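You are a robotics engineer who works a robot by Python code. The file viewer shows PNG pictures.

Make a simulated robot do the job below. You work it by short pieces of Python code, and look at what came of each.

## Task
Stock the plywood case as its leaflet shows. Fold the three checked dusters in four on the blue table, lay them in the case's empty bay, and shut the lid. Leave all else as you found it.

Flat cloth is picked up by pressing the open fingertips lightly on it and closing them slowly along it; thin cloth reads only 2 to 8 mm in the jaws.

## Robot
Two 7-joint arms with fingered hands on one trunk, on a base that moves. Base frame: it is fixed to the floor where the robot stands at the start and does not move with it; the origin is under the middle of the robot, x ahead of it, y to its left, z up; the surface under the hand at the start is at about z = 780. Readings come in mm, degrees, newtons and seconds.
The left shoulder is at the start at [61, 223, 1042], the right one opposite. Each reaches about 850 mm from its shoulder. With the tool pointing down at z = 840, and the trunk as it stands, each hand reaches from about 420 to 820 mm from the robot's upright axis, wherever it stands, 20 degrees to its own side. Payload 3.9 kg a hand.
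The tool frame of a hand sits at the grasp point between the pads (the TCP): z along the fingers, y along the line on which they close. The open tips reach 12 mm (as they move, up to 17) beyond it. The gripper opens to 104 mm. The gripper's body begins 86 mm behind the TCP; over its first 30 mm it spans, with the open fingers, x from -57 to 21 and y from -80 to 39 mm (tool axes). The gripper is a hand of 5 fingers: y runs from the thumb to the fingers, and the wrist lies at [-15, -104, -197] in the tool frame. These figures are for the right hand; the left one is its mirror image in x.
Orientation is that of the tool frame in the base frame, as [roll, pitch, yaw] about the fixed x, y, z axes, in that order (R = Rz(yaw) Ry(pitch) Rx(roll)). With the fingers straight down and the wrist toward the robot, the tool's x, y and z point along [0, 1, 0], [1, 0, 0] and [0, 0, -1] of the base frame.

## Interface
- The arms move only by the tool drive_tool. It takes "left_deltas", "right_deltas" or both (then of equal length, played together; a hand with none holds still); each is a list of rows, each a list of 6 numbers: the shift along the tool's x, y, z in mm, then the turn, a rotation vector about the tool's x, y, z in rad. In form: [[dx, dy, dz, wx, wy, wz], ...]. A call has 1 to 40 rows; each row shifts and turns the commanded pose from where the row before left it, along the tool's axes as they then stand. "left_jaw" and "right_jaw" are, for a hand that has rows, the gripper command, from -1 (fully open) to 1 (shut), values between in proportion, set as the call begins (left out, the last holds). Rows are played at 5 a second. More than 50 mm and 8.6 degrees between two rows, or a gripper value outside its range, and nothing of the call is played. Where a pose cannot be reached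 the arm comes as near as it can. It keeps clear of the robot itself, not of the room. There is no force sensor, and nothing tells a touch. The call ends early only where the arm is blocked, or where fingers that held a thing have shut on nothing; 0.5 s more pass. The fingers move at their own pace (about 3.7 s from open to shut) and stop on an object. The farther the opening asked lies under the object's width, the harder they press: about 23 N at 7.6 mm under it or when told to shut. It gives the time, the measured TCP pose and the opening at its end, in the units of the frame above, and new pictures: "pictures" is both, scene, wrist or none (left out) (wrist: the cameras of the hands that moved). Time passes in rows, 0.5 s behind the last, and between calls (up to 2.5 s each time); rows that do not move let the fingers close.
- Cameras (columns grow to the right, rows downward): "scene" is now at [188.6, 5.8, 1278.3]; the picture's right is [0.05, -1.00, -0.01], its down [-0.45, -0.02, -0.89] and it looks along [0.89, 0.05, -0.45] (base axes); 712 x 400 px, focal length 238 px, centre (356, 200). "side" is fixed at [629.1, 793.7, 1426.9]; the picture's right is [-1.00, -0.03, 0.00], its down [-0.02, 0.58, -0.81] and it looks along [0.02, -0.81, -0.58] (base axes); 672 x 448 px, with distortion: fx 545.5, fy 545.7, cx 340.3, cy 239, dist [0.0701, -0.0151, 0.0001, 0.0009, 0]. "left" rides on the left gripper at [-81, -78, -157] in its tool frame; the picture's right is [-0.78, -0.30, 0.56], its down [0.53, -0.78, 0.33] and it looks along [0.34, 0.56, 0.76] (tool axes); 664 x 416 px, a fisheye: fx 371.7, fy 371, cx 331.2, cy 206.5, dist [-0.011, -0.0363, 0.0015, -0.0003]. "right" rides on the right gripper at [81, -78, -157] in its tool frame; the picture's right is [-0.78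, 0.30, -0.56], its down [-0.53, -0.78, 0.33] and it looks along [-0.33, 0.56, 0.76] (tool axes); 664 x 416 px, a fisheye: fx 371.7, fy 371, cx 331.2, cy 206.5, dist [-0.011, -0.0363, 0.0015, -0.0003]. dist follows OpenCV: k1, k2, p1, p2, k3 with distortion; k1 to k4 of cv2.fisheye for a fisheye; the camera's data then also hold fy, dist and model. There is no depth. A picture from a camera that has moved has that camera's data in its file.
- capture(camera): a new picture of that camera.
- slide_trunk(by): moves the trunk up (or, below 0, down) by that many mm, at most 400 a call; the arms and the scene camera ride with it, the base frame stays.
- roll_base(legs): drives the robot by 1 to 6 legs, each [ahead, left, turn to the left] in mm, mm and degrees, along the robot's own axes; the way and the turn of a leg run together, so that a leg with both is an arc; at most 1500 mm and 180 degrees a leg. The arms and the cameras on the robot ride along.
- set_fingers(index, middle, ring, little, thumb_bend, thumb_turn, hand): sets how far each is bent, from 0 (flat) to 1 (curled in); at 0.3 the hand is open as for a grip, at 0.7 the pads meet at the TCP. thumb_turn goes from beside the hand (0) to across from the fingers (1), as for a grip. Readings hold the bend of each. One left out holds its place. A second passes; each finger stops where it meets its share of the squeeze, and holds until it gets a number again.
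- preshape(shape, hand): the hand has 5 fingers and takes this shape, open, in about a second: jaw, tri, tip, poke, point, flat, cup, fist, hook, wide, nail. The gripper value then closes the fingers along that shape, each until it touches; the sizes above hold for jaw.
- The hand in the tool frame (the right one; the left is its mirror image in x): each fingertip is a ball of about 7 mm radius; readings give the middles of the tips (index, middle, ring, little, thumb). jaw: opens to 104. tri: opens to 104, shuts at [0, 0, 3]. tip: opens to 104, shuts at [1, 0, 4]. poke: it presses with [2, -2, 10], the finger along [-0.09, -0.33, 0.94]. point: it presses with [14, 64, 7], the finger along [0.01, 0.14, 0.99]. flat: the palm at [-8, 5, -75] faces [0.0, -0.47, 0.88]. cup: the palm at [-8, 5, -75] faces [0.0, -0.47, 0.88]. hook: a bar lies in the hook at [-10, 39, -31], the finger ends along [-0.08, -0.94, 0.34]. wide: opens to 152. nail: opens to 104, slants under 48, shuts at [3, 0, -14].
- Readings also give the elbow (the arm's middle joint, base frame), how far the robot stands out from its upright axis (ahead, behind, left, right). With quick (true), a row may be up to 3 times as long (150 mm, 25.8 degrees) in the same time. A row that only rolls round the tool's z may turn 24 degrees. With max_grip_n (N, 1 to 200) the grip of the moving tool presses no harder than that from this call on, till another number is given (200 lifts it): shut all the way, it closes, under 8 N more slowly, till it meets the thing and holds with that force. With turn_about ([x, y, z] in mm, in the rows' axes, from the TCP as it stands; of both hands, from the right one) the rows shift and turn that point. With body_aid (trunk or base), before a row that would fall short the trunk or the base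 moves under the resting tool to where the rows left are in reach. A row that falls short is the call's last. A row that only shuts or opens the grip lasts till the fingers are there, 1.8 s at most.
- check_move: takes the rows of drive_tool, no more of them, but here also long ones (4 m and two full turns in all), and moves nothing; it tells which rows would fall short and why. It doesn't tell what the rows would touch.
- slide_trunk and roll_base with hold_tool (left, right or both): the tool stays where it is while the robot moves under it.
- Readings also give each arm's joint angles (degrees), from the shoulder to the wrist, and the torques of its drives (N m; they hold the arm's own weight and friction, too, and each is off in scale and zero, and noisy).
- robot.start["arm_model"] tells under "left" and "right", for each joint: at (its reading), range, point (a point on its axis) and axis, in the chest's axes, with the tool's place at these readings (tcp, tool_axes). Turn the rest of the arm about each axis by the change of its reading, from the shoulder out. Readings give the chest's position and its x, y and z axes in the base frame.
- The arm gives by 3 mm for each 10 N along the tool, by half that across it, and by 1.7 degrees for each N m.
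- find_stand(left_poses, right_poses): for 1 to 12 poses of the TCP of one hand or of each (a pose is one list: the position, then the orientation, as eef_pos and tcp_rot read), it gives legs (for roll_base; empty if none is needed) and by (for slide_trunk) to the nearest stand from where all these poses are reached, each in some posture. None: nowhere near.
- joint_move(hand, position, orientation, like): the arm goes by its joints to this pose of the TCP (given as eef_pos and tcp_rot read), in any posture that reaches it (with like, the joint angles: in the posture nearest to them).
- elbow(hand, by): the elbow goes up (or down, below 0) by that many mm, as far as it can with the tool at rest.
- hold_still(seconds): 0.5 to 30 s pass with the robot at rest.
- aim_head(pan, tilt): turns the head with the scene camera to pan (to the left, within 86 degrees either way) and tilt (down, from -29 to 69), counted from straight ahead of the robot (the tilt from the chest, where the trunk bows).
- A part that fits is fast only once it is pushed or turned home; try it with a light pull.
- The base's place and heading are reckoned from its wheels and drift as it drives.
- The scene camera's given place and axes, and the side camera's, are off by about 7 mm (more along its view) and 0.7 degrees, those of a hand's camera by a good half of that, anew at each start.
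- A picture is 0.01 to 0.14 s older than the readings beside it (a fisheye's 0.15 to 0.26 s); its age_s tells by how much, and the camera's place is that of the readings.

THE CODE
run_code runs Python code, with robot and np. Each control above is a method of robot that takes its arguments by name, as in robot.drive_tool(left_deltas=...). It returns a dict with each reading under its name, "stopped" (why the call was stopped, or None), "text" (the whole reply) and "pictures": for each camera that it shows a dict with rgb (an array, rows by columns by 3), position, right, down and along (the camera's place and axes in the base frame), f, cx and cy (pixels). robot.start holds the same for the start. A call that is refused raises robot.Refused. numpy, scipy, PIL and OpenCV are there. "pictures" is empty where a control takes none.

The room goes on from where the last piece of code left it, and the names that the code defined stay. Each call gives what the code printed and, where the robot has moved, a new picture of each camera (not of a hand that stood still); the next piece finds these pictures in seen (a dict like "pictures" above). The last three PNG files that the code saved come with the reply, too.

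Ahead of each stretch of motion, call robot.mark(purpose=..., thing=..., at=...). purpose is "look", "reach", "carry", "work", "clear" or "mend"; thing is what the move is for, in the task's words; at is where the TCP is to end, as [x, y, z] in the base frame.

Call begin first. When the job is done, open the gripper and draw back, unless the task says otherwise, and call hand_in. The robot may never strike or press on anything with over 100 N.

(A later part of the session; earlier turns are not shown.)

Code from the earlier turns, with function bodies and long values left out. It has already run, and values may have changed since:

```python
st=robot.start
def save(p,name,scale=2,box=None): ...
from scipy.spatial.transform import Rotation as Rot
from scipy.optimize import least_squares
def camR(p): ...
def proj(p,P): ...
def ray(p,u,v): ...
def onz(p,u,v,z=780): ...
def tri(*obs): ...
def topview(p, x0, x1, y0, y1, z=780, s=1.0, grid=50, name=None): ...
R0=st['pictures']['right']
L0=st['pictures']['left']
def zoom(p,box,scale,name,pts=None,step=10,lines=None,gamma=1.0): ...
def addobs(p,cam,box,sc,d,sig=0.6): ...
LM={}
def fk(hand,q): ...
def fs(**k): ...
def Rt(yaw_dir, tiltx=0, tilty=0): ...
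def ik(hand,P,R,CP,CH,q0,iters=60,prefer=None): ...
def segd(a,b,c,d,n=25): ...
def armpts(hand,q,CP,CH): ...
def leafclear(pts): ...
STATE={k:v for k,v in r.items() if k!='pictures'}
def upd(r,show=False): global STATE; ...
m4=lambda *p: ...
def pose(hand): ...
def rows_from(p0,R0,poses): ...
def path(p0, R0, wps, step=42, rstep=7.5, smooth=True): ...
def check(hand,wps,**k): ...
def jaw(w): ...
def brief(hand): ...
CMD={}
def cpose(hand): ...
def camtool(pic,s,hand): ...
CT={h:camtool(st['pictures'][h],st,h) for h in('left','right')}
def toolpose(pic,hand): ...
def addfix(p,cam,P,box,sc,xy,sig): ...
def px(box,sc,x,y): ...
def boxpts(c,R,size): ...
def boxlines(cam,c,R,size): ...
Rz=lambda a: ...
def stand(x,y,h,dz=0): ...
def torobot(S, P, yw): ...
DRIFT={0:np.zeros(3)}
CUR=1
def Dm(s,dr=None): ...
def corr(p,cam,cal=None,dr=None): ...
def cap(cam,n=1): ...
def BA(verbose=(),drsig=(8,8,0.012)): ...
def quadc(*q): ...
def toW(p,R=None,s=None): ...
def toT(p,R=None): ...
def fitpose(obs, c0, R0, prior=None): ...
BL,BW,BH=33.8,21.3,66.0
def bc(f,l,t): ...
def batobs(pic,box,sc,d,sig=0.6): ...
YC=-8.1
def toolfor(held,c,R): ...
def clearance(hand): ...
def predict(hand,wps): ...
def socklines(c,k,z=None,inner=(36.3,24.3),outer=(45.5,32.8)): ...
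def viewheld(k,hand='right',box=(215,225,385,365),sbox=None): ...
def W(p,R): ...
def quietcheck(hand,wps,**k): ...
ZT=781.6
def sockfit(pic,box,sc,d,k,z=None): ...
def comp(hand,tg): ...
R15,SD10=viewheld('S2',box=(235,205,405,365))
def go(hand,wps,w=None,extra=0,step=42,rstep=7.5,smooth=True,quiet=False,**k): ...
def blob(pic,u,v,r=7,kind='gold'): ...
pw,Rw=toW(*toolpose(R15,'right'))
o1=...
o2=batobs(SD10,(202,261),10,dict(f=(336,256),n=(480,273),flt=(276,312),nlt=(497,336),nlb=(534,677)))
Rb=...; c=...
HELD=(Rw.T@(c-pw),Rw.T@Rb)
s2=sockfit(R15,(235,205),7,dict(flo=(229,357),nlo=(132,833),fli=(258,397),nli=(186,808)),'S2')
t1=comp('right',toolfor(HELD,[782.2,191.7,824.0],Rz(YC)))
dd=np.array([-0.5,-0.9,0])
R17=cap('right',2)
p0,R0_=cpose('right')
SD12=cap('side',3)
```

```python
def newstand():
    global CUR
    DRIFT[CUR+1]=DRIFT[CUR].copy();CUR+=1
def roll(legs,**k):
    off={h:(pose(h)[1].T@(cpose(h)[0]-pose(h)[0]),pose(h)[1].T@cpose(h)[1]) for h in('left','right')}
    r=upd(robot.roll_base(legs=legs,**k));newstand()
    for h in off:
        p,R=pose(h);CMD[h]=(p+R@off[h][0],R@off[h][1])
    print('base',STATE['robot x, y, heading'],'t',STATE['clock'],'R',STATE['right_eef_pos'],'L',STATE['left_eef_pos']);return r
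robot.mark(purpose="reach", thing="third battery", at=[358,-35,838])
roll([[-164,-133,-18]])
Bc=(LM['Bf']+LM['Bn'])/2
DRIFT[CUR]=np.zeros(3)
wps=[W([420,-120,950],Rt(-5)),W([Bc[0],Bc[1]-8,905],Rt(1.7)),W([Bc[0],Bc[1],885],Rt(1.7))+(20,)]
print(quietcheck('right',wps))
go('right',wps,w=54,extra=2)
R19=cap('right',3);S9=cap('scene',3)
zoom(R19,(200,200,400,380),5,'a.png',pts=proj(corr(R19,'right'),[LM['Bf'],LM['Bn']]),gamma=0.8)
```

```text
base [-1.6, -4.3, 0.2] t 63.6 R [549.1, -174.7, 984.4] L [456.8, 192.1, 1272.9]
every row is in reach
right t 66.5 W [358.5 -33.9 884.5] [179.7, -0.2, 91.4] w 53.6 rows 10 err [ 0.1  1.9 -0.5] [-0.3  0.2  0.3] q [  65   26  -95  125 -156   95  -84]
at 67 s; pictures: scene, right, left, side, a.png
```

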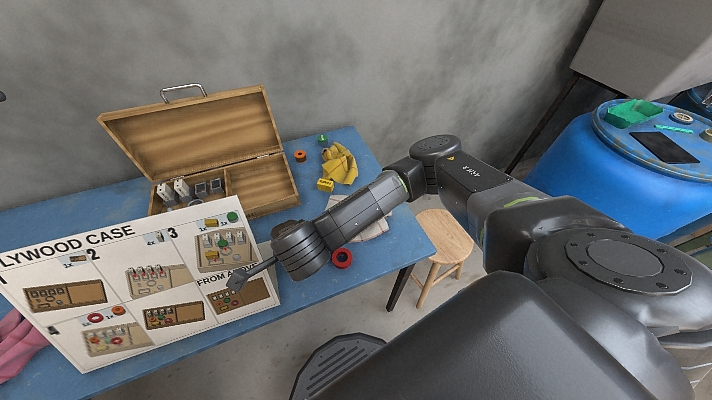

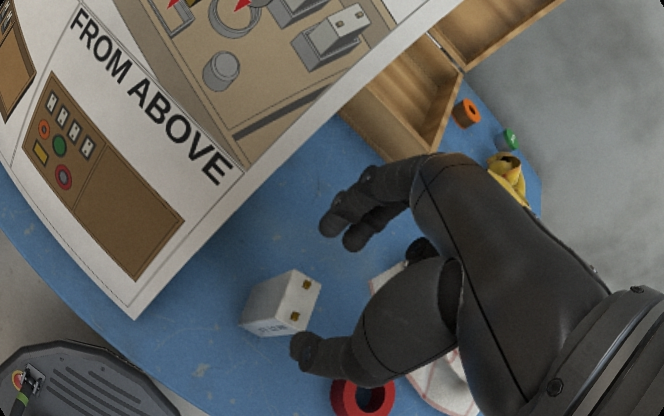

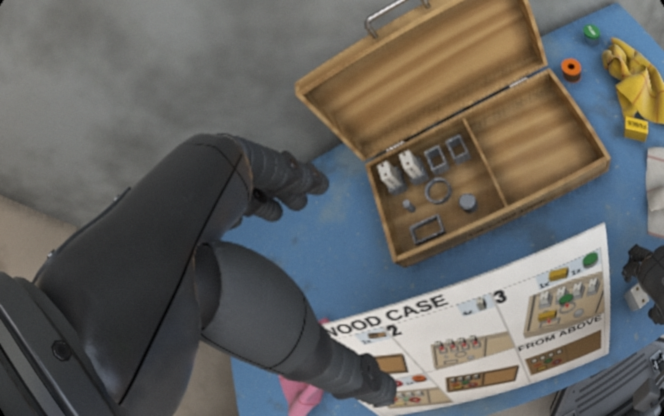

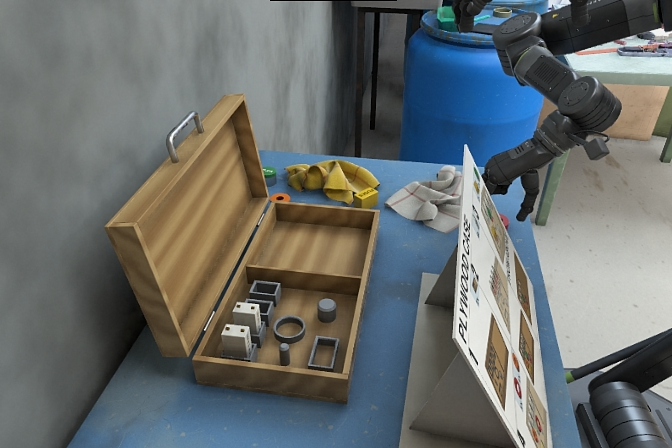

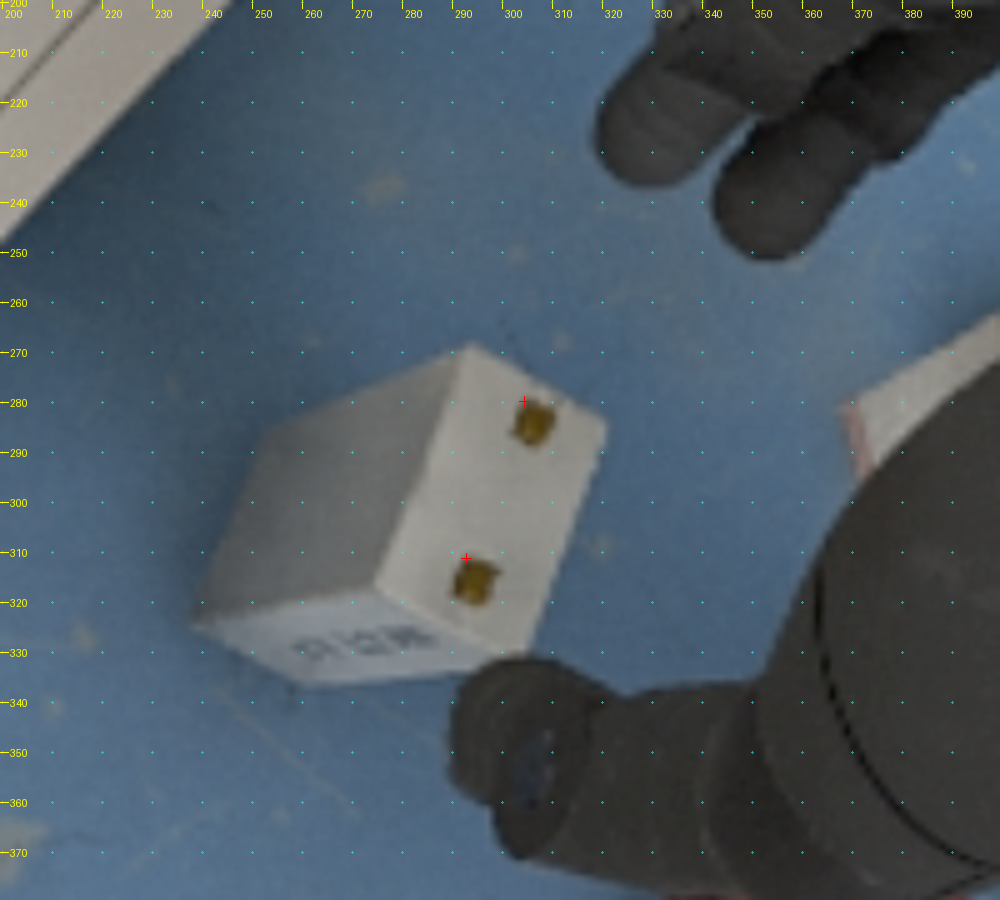

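```python
def fitdrift(obs,yawsig=0.006):
    # obs: (pic, world point, (u,v))
    d0=DRIFT[CUR].copy()
    def res(d):
        dr={CUR:d};return np.concatenate([(proj(corr(p,p['cam'],None,dr),P)[0]-uv)/0.6 for p,P,uv in obs]+[(d-d0)/[10,10,yawsig]])
    s=least_squares(res,d0,x_scale=[1,1,.002],loss='soft_l1');DRIFT[CUR]=s.x
    print('drift',s.x[:2].round(1),np.degrees(s.x[2]).round(2),'res px',(s.fun[:-3]*0.6).round(1))
fitdrift([(R19,LM['Bf'],px((200,200),5,533,423)),(R19,LM['Bn'],px((200,200),5,474,582)),(R19,LM['spool'],(471,109.5)),(R19,LM['tin'],(510,138.5))])
o1=batobs(R19,(200,200),5,dict(f=(533,423),n=(474,582),flt=(472,342),frt=(609,421),nlt=(374,586),flb=(265,432),nlb=(189,622),nrb=(301,687)))
c,Rb=fitpose(o1,np.array([Bc[0],Bc[1],ZT]),Rz(1.7),prior=[5,5,0.7,0.002,0.002,0.1]);yb=Rot.from_matrix(Rb).as_euler('xyz',degrees=True)[2];print(c,yb)
Rg=Rt(yb);Pg=np.array([c[0],c[1],c[2]+BH-13.0])-Rg@[0,-1.0,3.5]
t1=comp('right',W(Pg,Rg))
go('right',[(t1[0]+[0,0,22],t1[1],14),(t1[0],t1[1],12)],smooth=False,extra=2)
R20=cap('right',2);pw,Rw=toW(*toolpose(R20,'right'));print(Rw.T@(c+[0,0,BH-13]-pw))
zoom(R20,(240,190,400,370),5,'a.png',pts=proj(corr(R20,'right'),boxpts(c+[0,0,BH/2],Rb,[BL,BW,BH])),gamma=0.8)
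```

```text
drift [1.9 3.1] 0.23 res px [-0.2  0.2  0.1 -0.1  0.3 -0.5  1.7 -0.3]
fit rms 0.83 sd [0.3 0.3 0.6] [0.1 0.1 0.5]
[358.67304268 -36.05048721 781.98088393] 1.9037945797871993
right t 67.8 W [359.9 -35.7 839.1] [-179.6, 0.0, 91.4] w 53.6 rows 6 err [0.3 2.2 0.1] [0.1 0.2 0.6] q [  61   27  -98  121 -160   90  -83]
[-0.30741546 -1.1888775   4.10147416]
at 68 s; pictures: scene, right, side, a.png
```

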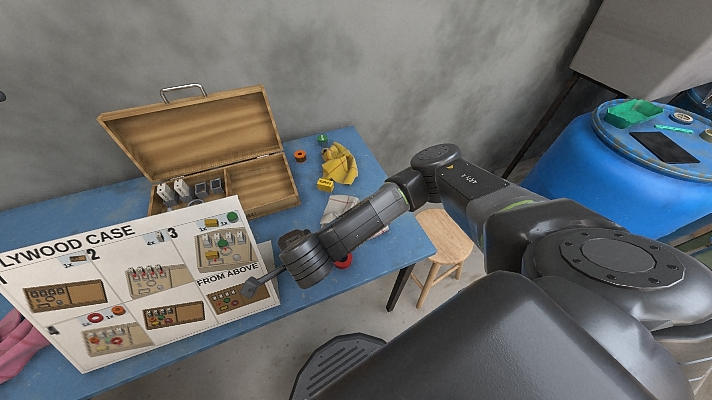

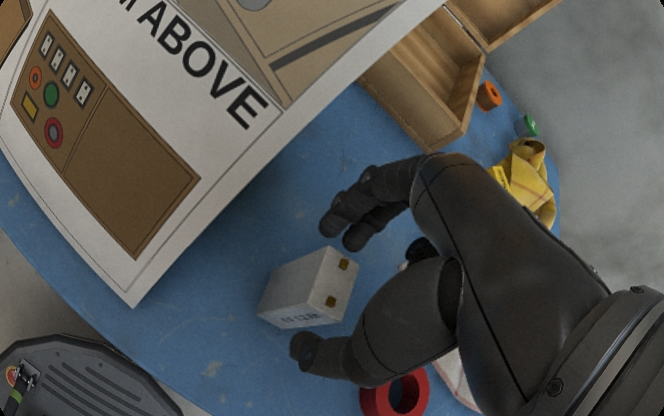

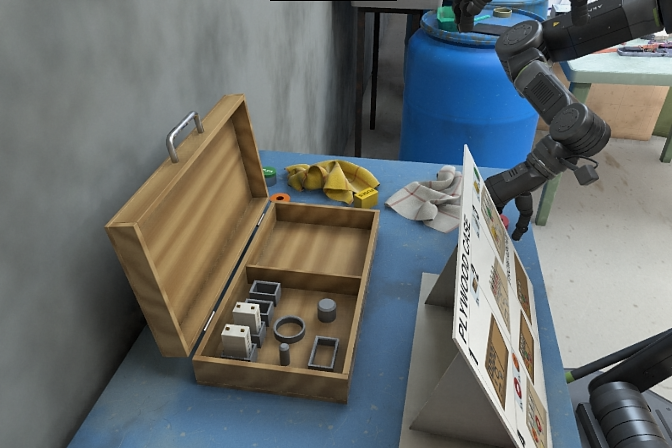

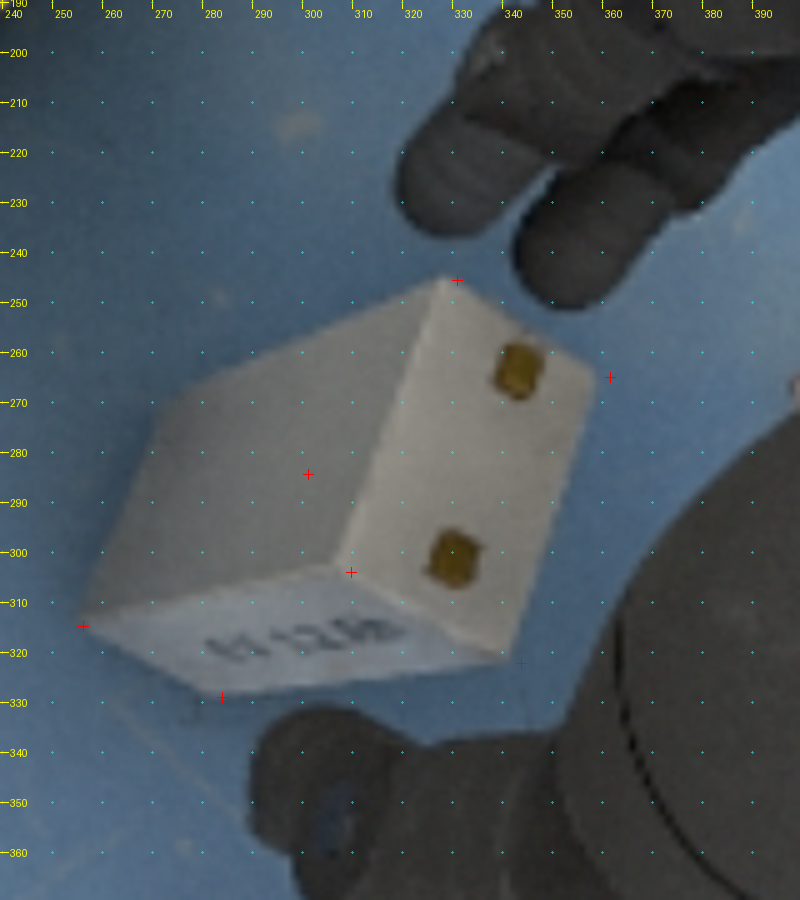

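```python
p0,R0_=cpose('right')
go('right',[(p0+R0_@[0.3,0,1.0],R0_)],w=0,extra=4)
R21=cap('right',2);pw,Rw=toW(*toolpose(R21,'right'))
HELD=(Rw.T@(c-pw)+[0.5,0,0],Rw.T@Rb)
robot.mark(purpose="carry", thing="third battery", at=[777,145,850])
p0,R0_=cpose('right')
go('right',[(p0+[0,0,25],R0_,12),(p0+[15,-30,85],R0_,30),W([470,-125,965],Rt(-12)),W([555,-130,988],Rt(-23))])
roll([[178,95,15]])
upd(robot.hold_still(seconds=0.5))
R22=cap('right',3);SD13=cap('side',3)
zoom(R22,(100,140,380,400),5,'a.png',gamma=0.8,pts=proj(corr(R22,'right'),[LM[k] for k in('b1f','b1n','pin','peg','fh','ring','S3','S4','BLt','FLt')]))
zoom(SD13,(230,190,350,300),7,'b.png',gamma=0.8)
```

```text
right t 69.3 W [359.7 -35.8 837.8] [-179.6, 0.0, 91.4] w 30.4 rows 5 err [ 0.1  1.8 -0.2] [0.1 0.2 0.6] q [  61   27  -99  121 -161   90  -83]
right t 71.9 W [ 555.3 -128.9  988.2] [-179.8, 0.0, 66.5] w 29.8 rows 10 err [0.3 1.1 0.2] [0.2 0.  0.3] q [  79   30  -81   96 -137   93  -94]
base [164.5, 116.3, 14.7] t 74.2 R [730.6, 130.6, 987.9] L [555.5, 419.8, 1273.1]
at 75 s; pictures: scene, right, left, side, a.png, b.png
```

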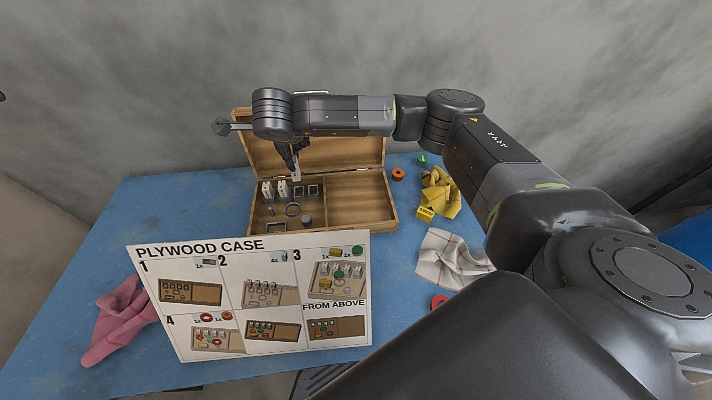

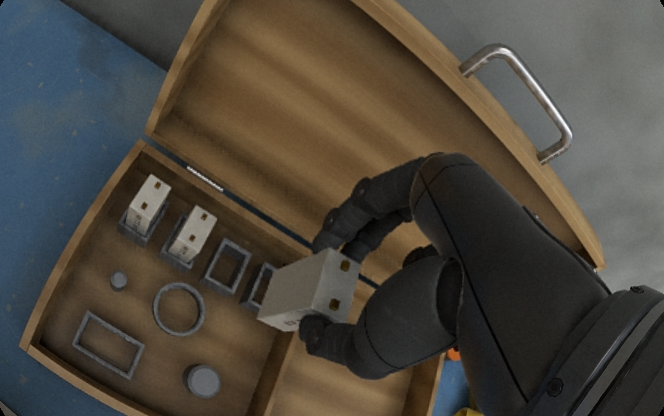

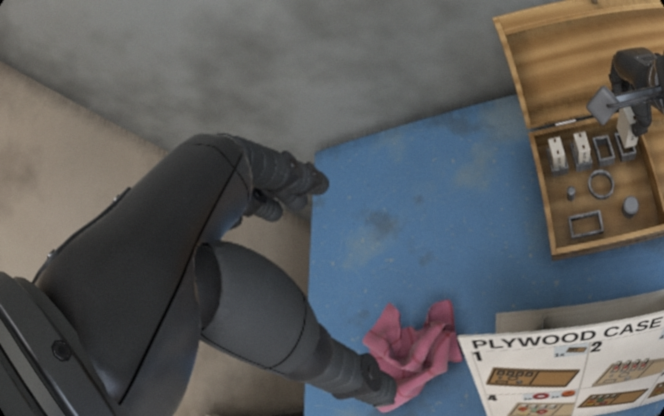

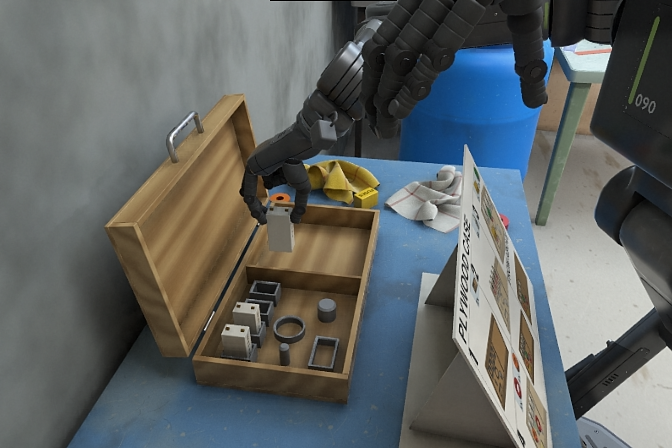

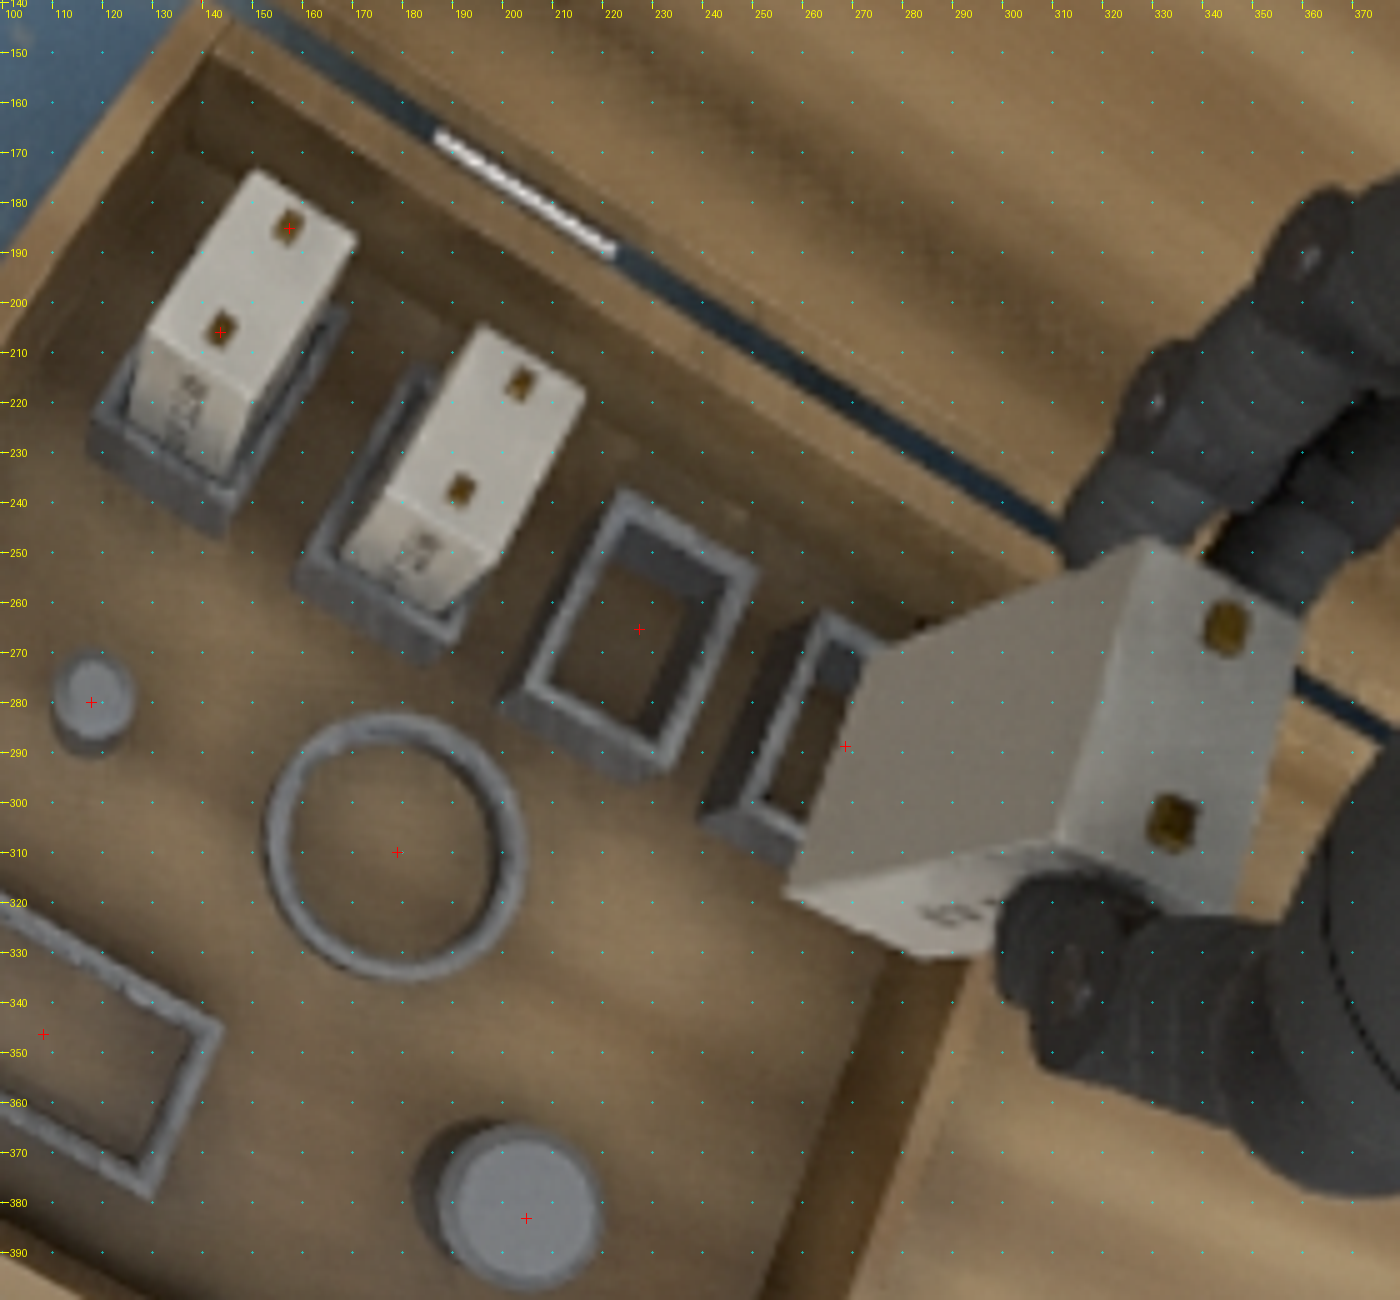

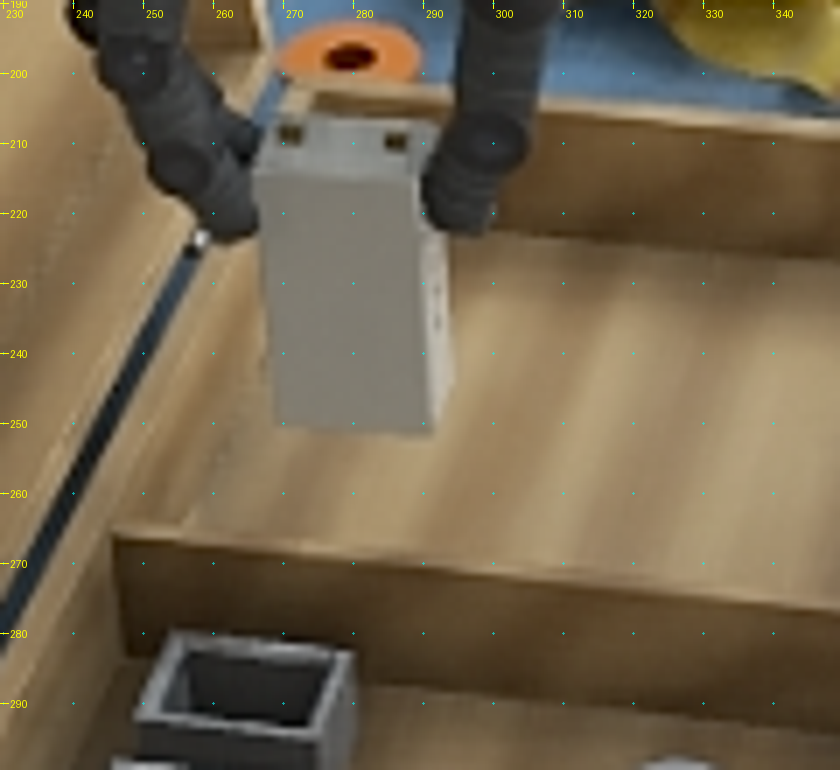

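```python
Bx=(100,140)
addobs(R22,'right',Bx,5,dict(b1f=(289,227),b1n=(221,329),pin=(94,697),peg=(523,1204),ring=(397,846),S3=quadc((622,487),(760,569),(666,773),(522,686)),h22f=(1226,628),h22n=(1171,823)),0.5)
addobs(SD13,'side',(230,190),7,dict(h22f=(290,134),h22n=(396,141)),0.4)
BA(['S3','S4','h22f','h22n'])
pw,Rw=toW(*toolpose(R22,'right'))
o1=batobs(R22,Bx,5,dict(f=(1226,628),n=(1171,823),flt=(1144,534),frt=(1304,621),nlt=(1058,842),flb=(866,662),nlb=(782,892),nrb=(918,960)))
o2=batobs(SD13,(230,190),7,dict(f=(290,134),n=(396,141),flt=(253,172),nlt=(416,180),flb=(276,427),nlb=(434,435)))
for o in(o1,o1+o2):
    c,Rb=fitpose(o,pw+Rw@HELD[0],Rz(-8)); print(c,Rot.from_matrix(Rb).as_euler('xyz',degrees=True),Rw.T@(c-pw))
HELD=(Rw.T@(c-pw),Rw.T@Rb)
t1=comp('right',toolfor(HELD,[LM['S3'][0]+0.3,LM['S3'][1]+0.6,825],Rz(YC)))
go('right',[(t1[0]+[-3,-1,40],t1[1]),(t1[0]+[0,0,12],t1[1],20),(t1[0],t1[1],10)],extra=2);print(clearance('right'))
R23,SD14=viewheld('S3')
```

```text
scene [1.3 0.8 2.8] [ 0.3  -0.21  0.51]
side [1.2 2.4 3.5] [-0.06  0.21 -0.23]
left [-4.2 -2.9  8.3] [-0.67  0.05  0.09]
right [-0.6 -5.3 -2.5] [ 0.2   0.09 -0.29]
drift [1.4 2.7] 0.3
S3 [775.9 145.4 819. ] [1.  0.7 1.1]
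S4 [769.4  99.  818.8] [1.1 0.8 1.2]
h22f [742.2 131.7 997. ] [0.9 1.1 1.3]
h22n [720.  134.  997.3] [0.8 1.2 1.4]
big scene 0 FRb [-1.   1.4]
big side 0 lfR [-1.7 -0.4]
big right 0 An [-1.7 -0. ]
big right 1 S2nlo [-2.1 -1.4]
big right 1 b1n [-1.8 -2. ]
rms 0.62
fit rms 1.02 sd [0.4 0.5 1. ] [0.3 0.3 0.4]
[729.19775672 135.34267886 932.65787558] [ 0.45538771  0.6281422  -4.92063863] [ 0.8929424  -3.16392708 55.08781378]
fit rms 0.99 sd [0.3 0.3 0.6] [0.3 0.2 0.4]
[729.84149817 134.46458892 930.67958968] [ 0.67015698  0.79766141 -4.93323284] [ 0.11972161 -2.39497698 57.06516186]
right t 76.2 W [777.2 146.  881.7] [179.3, 0.3, 78.0] w 29.2 rows 7 err [-0.1  1.  -0.5] [0.4 0.2 0.3] q [  72   22  -86   77 -144   80  -92]
156
bottom at [775.5 146.  824.7] [ 0.2  0.1 -8.2]
(np.int64(211), np.int64(241))
at 76 s; pictures: scene, right, side, a.png, b.png
```

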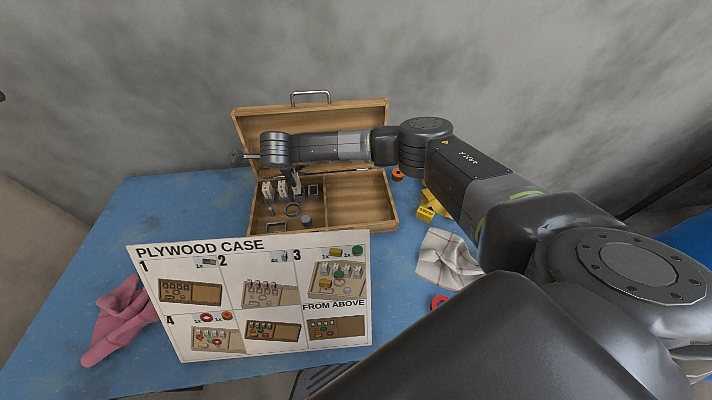

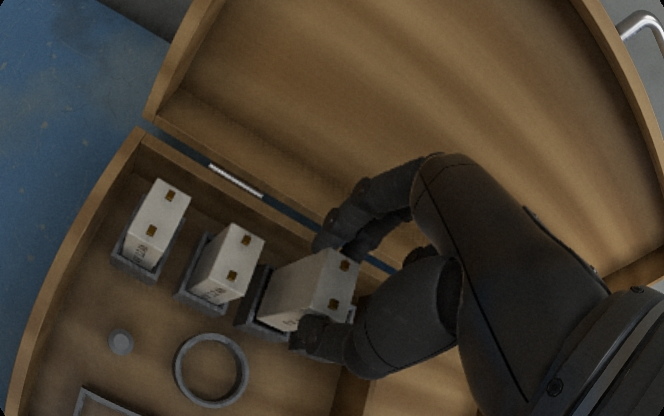

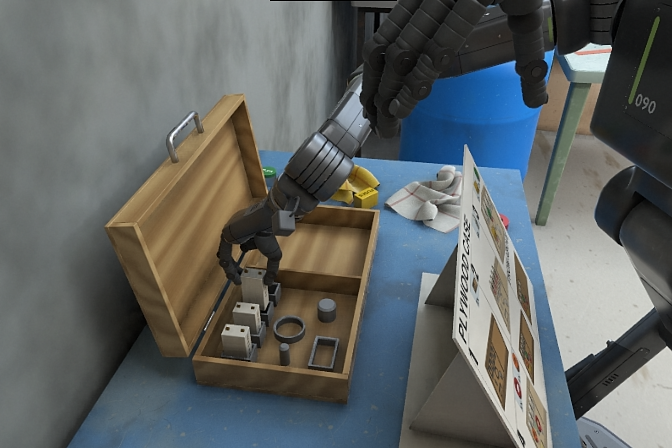

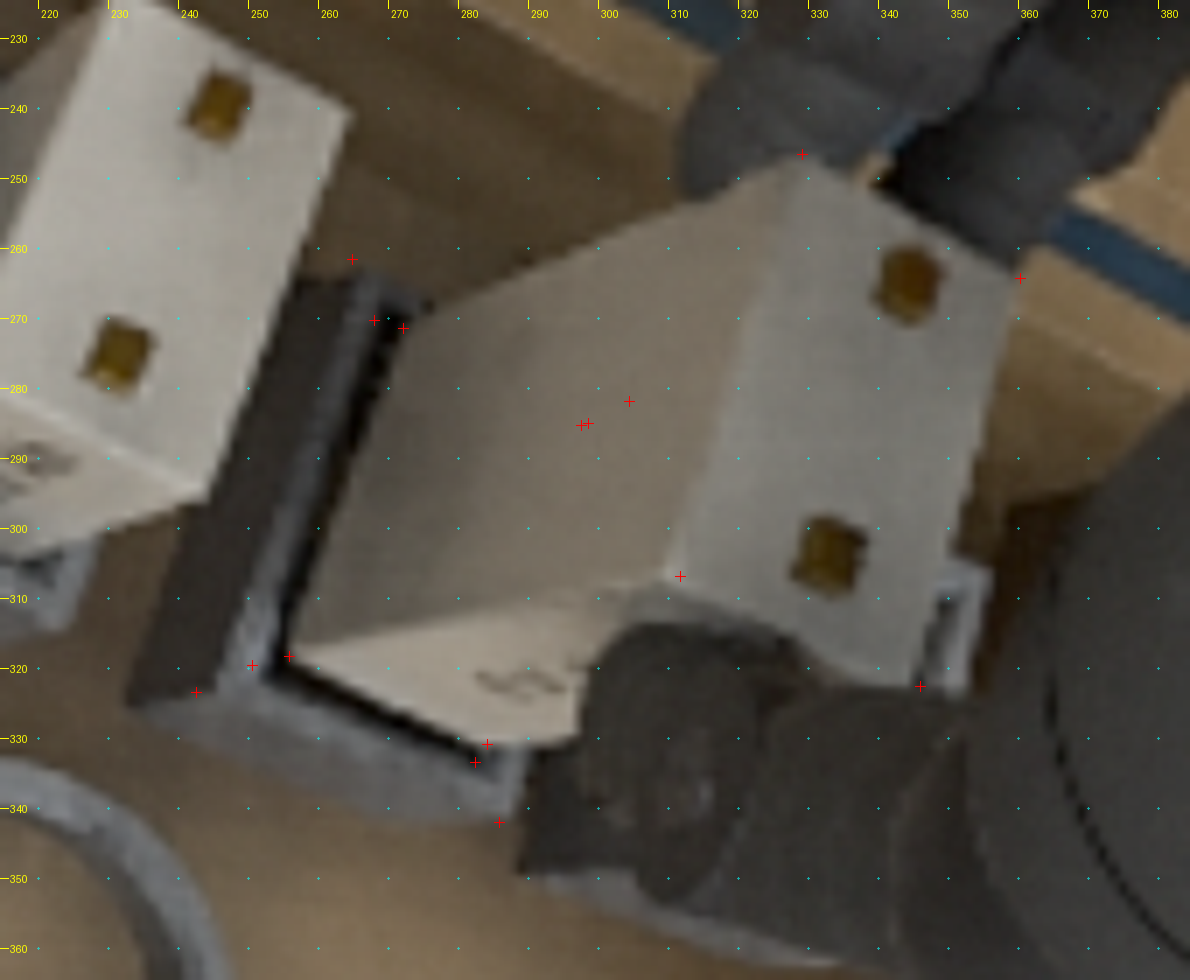

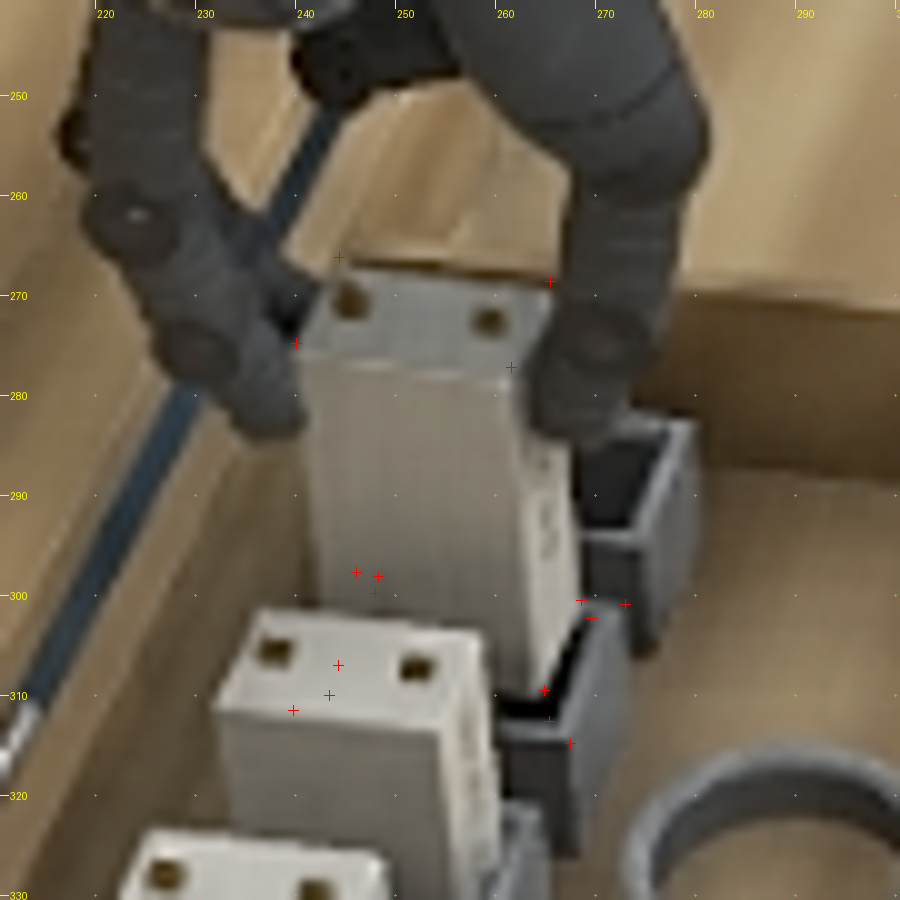

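```python
p0,R0_=cpose('right');dd=np.array([0.1,-1.7,0])
go('right',[(p0+dd+[0,0,-1.5],R0_,3),(p0+dd+[0,0,-11],R0_,4)],smooth=False,extra=2)
R24=cap('right',2);zoom(R24,(215,225,385,365),6,'a.png',gamma=0.7)
```

```text
right t 77.5 W [776.7 144.3 870.8] [179.3, 0.4, 77.9] w 29.2 rows 6 err [-0.7  1.  -0.4] [0.4 0.1 0.4] q [  71   22  -87   76 -145   78  -92]
at 78 s; pictures: scene, right, side, a.png
```

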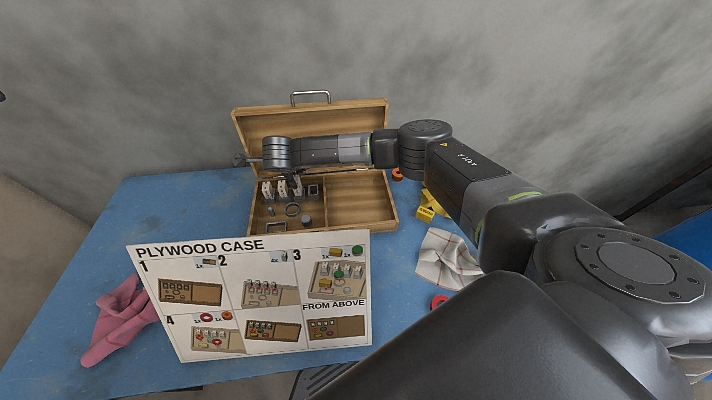

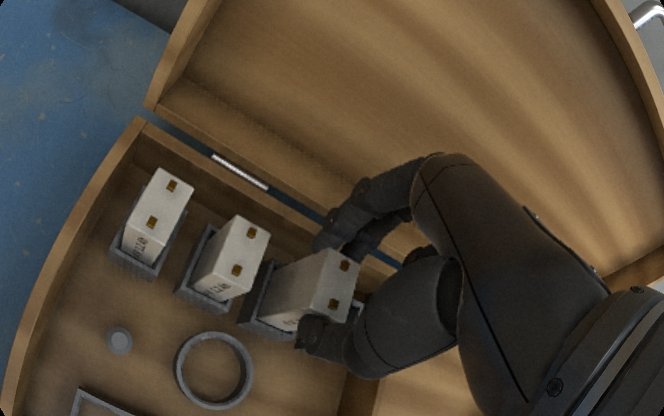

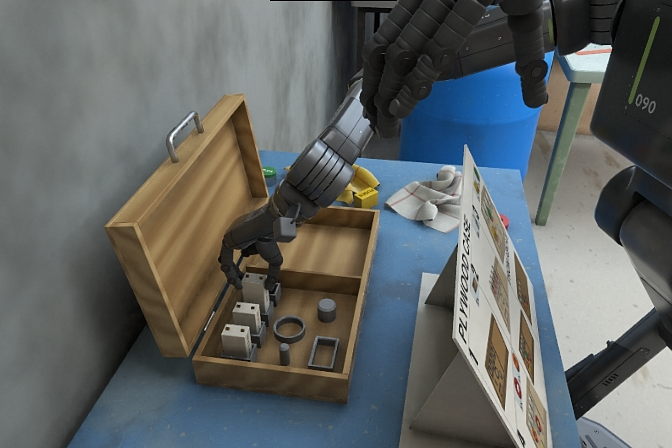

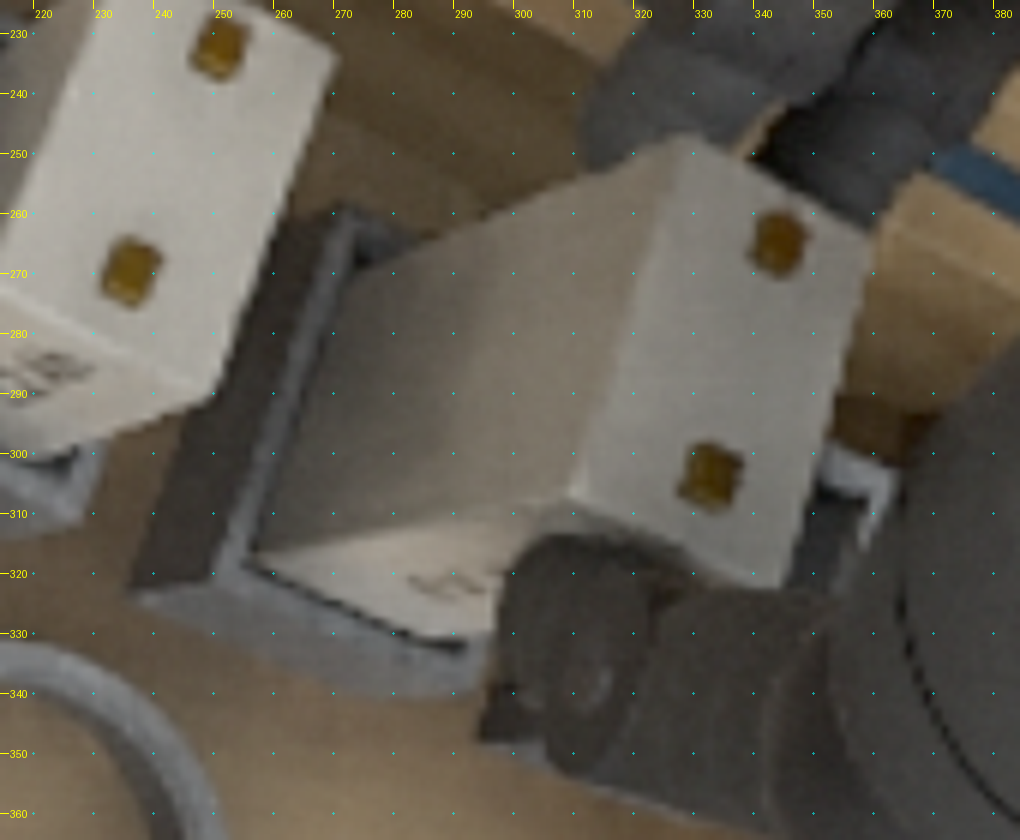

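```python
p0,R0_=cpose('right')
go('right',[(p0+[0.5,0,-19.5],R0_,7)],smooth=False)
robot.mark(purpose="clear", thing="third battery", at=[720,110,960])
p0,R0_=cpose('right')
go('right',[(p0,R0_)],w=47,extra=2)
go('right',[(p0+[-1,0,32],R0_,16),W([725,105,950],Rt(-8))],extra=2)
R25=cap('right',3);SD15=cap('side',3);L3=cap('left',3);S10=cap('scene',3)
zoom(SD15,(180,255,380,410),4,'a.png')
zoom(L3,(340,270,664,416),4.5,'b.png',step=0)
```

```text
right t 78.6 W [777.7 144.4 851.1] [179.3, 0.4, 77.9] w 29.2 rows 3 err [-0.2  1.1 -0.6] [0.4 0.1 0.4] q [  69   21  -88   74 -146   76  -91]
right t 80.4 W [777.3 144.3 851.9] [179.3, 0.4, 77.9] w 46.6 rows 3 err [-0.6  1.   0.2] [0.4 0.1 0.4] q [  69   21  -88   74 -146   76  -91]
right t 82.3 W [724.5 105.8 949.7] [-180.0, 0.1, 81.4] w 46.6 rows 7 err [-0.5  0.8 -0.3] [ 0.  -0.1  0.3] q [  75   34  -83  100 -140   89  -92]
at 82 s; pictures: scene, right, side, a.png, b.png
```

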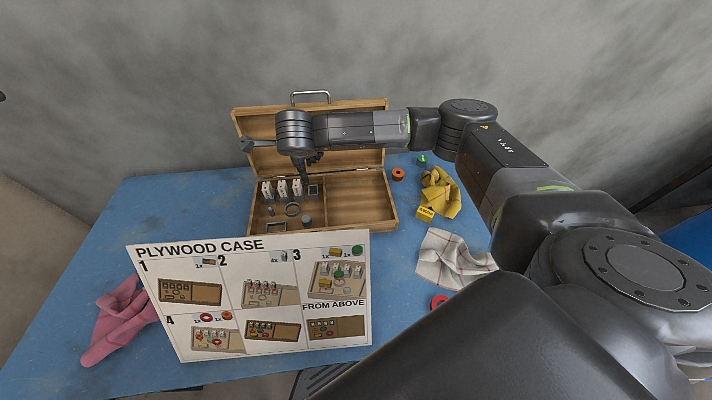

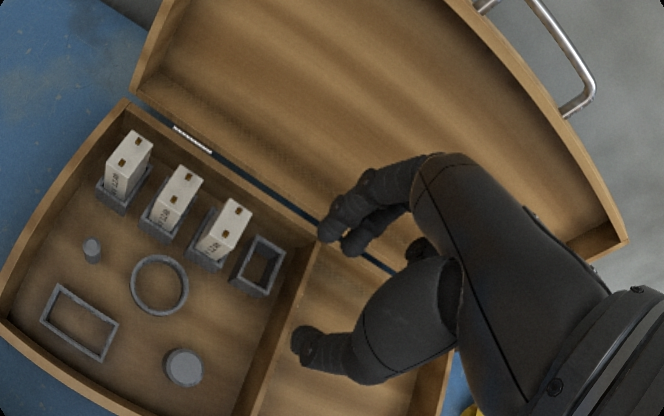

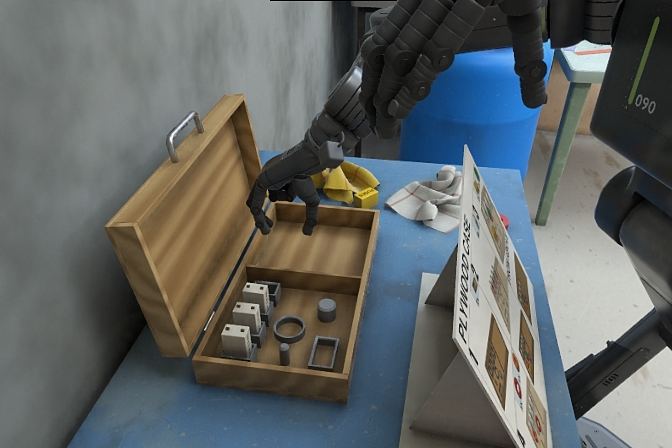

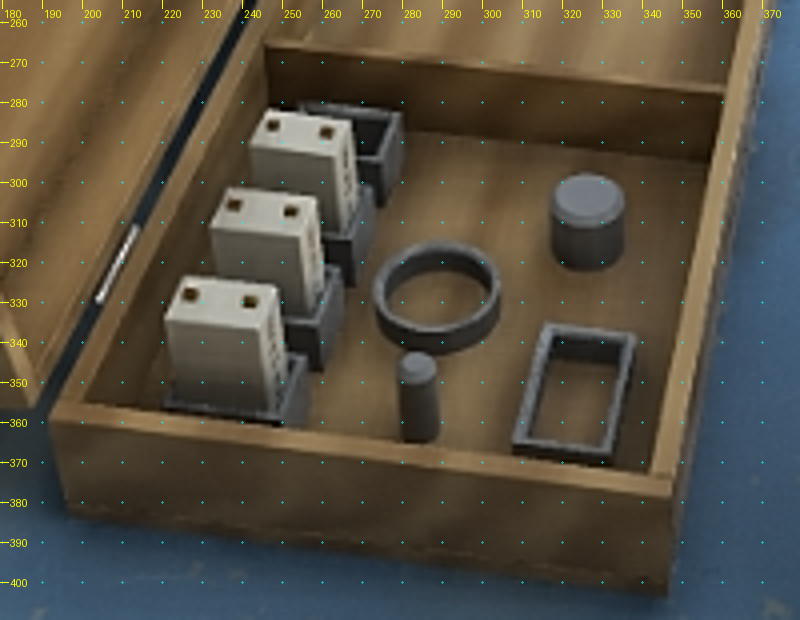

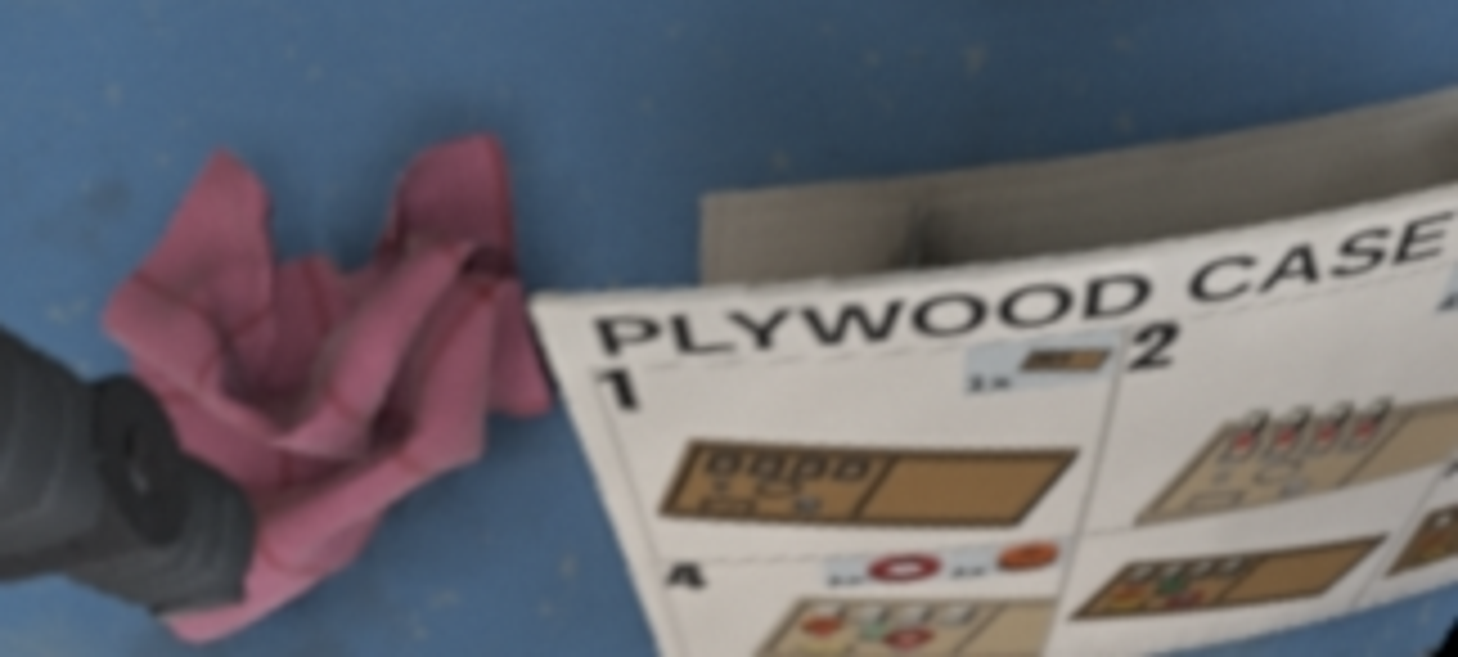

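```python
def campose(hand,p,R):
    t,Rc=CT[hand];q=dict(R0 if hand=='right' else L0);q['position']=p+R@t;q['right'],q['down'],q['along']=(R@Rc).T;return q
R0=st['pictures']['right']
tests=np.array([[0,550,775],[0,800,775],[0,1050,775],[-100,800,775],[100,950,775],[-1500,600,800],[-2000,0,800],[-2000,-600,800],[-1200,1000,780]])
for P,yw,tx in(([150,620,1280],140,-15),([100,600,1300],150,-25),([120,560,1300],160,-25),([200,650,1280],130,-20)):
    Rg=Rt(yw,tx,0);print(P,yw,tx,Rg[:,2].round(2),quietcheck('left',[W(P,Rg)]));print(proj(campose('left',np.array(P,float),Rg),tests).round(0).astype(int).tolist())
```

```text
[150, 620, 1280] 140 -15 [-0.2   0.17 -0.97] left hand would fall short: row 9, 10, 11, 12, 13, 14, 15, 16, 17 (row 9: joint 1, 6 at its end (1 is at the shoulder); short by 28.0 mm and 7.0 degrees; another posture 
[[433, 390], [495, 271], [536, 166], [453, 259], [566, 214], [187, 212], [119, 278], [84, 351], [258, 151]]
[100, 600, 1300] 150 -25 [-0.37  0.21 -0.91] left hand would fall short: row 9, 10, 11, 12, 13, 14, 15, 16, 17, 18, 19 (row 9: joint 1, 6 at its end (1 is at the shoulder); short by 26.0 mm and 7.0 degrees; another 
[[480, 428], [566, 315], [620, 210], [527, 295], [642, 264], [260, 206], [180, 259], [129, 323], [342, 156]]
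[120, 560, 1300] 160 -25 [-0.4   0.14 -0.91] left hand would fall short: row 9, 10, 11, 12, 13, 14, 15, 16, 17, 18, 19, 20 (row 9: joint 1, 6 at its end (1 is at the shoulder); short by 8.0 mm and 2.0 degrees; anoth
[[496, 395], [591, 293], [652, 198], [556, 269], [668, 255], [304, 159], [220, 207], [164, 268], [388, 115]]
[200, 650, 1280] 130 -20 [-0.22  0.26 -0.94] left hand would fall short: row 9, 10, 11, 12, 13, 14, 15, 16 (row 9: joint 1, 6 at its end (1 is at the shoulder); short by 21.0 mm and 5.0 degrees; another posture of t
[[409, 433], [460, 313], [494, 208], [419, 306], [526, 249], [166, 281], [104, 346], [74, 415], [232, 219]]
at 82 s; pictures: scene, side
```

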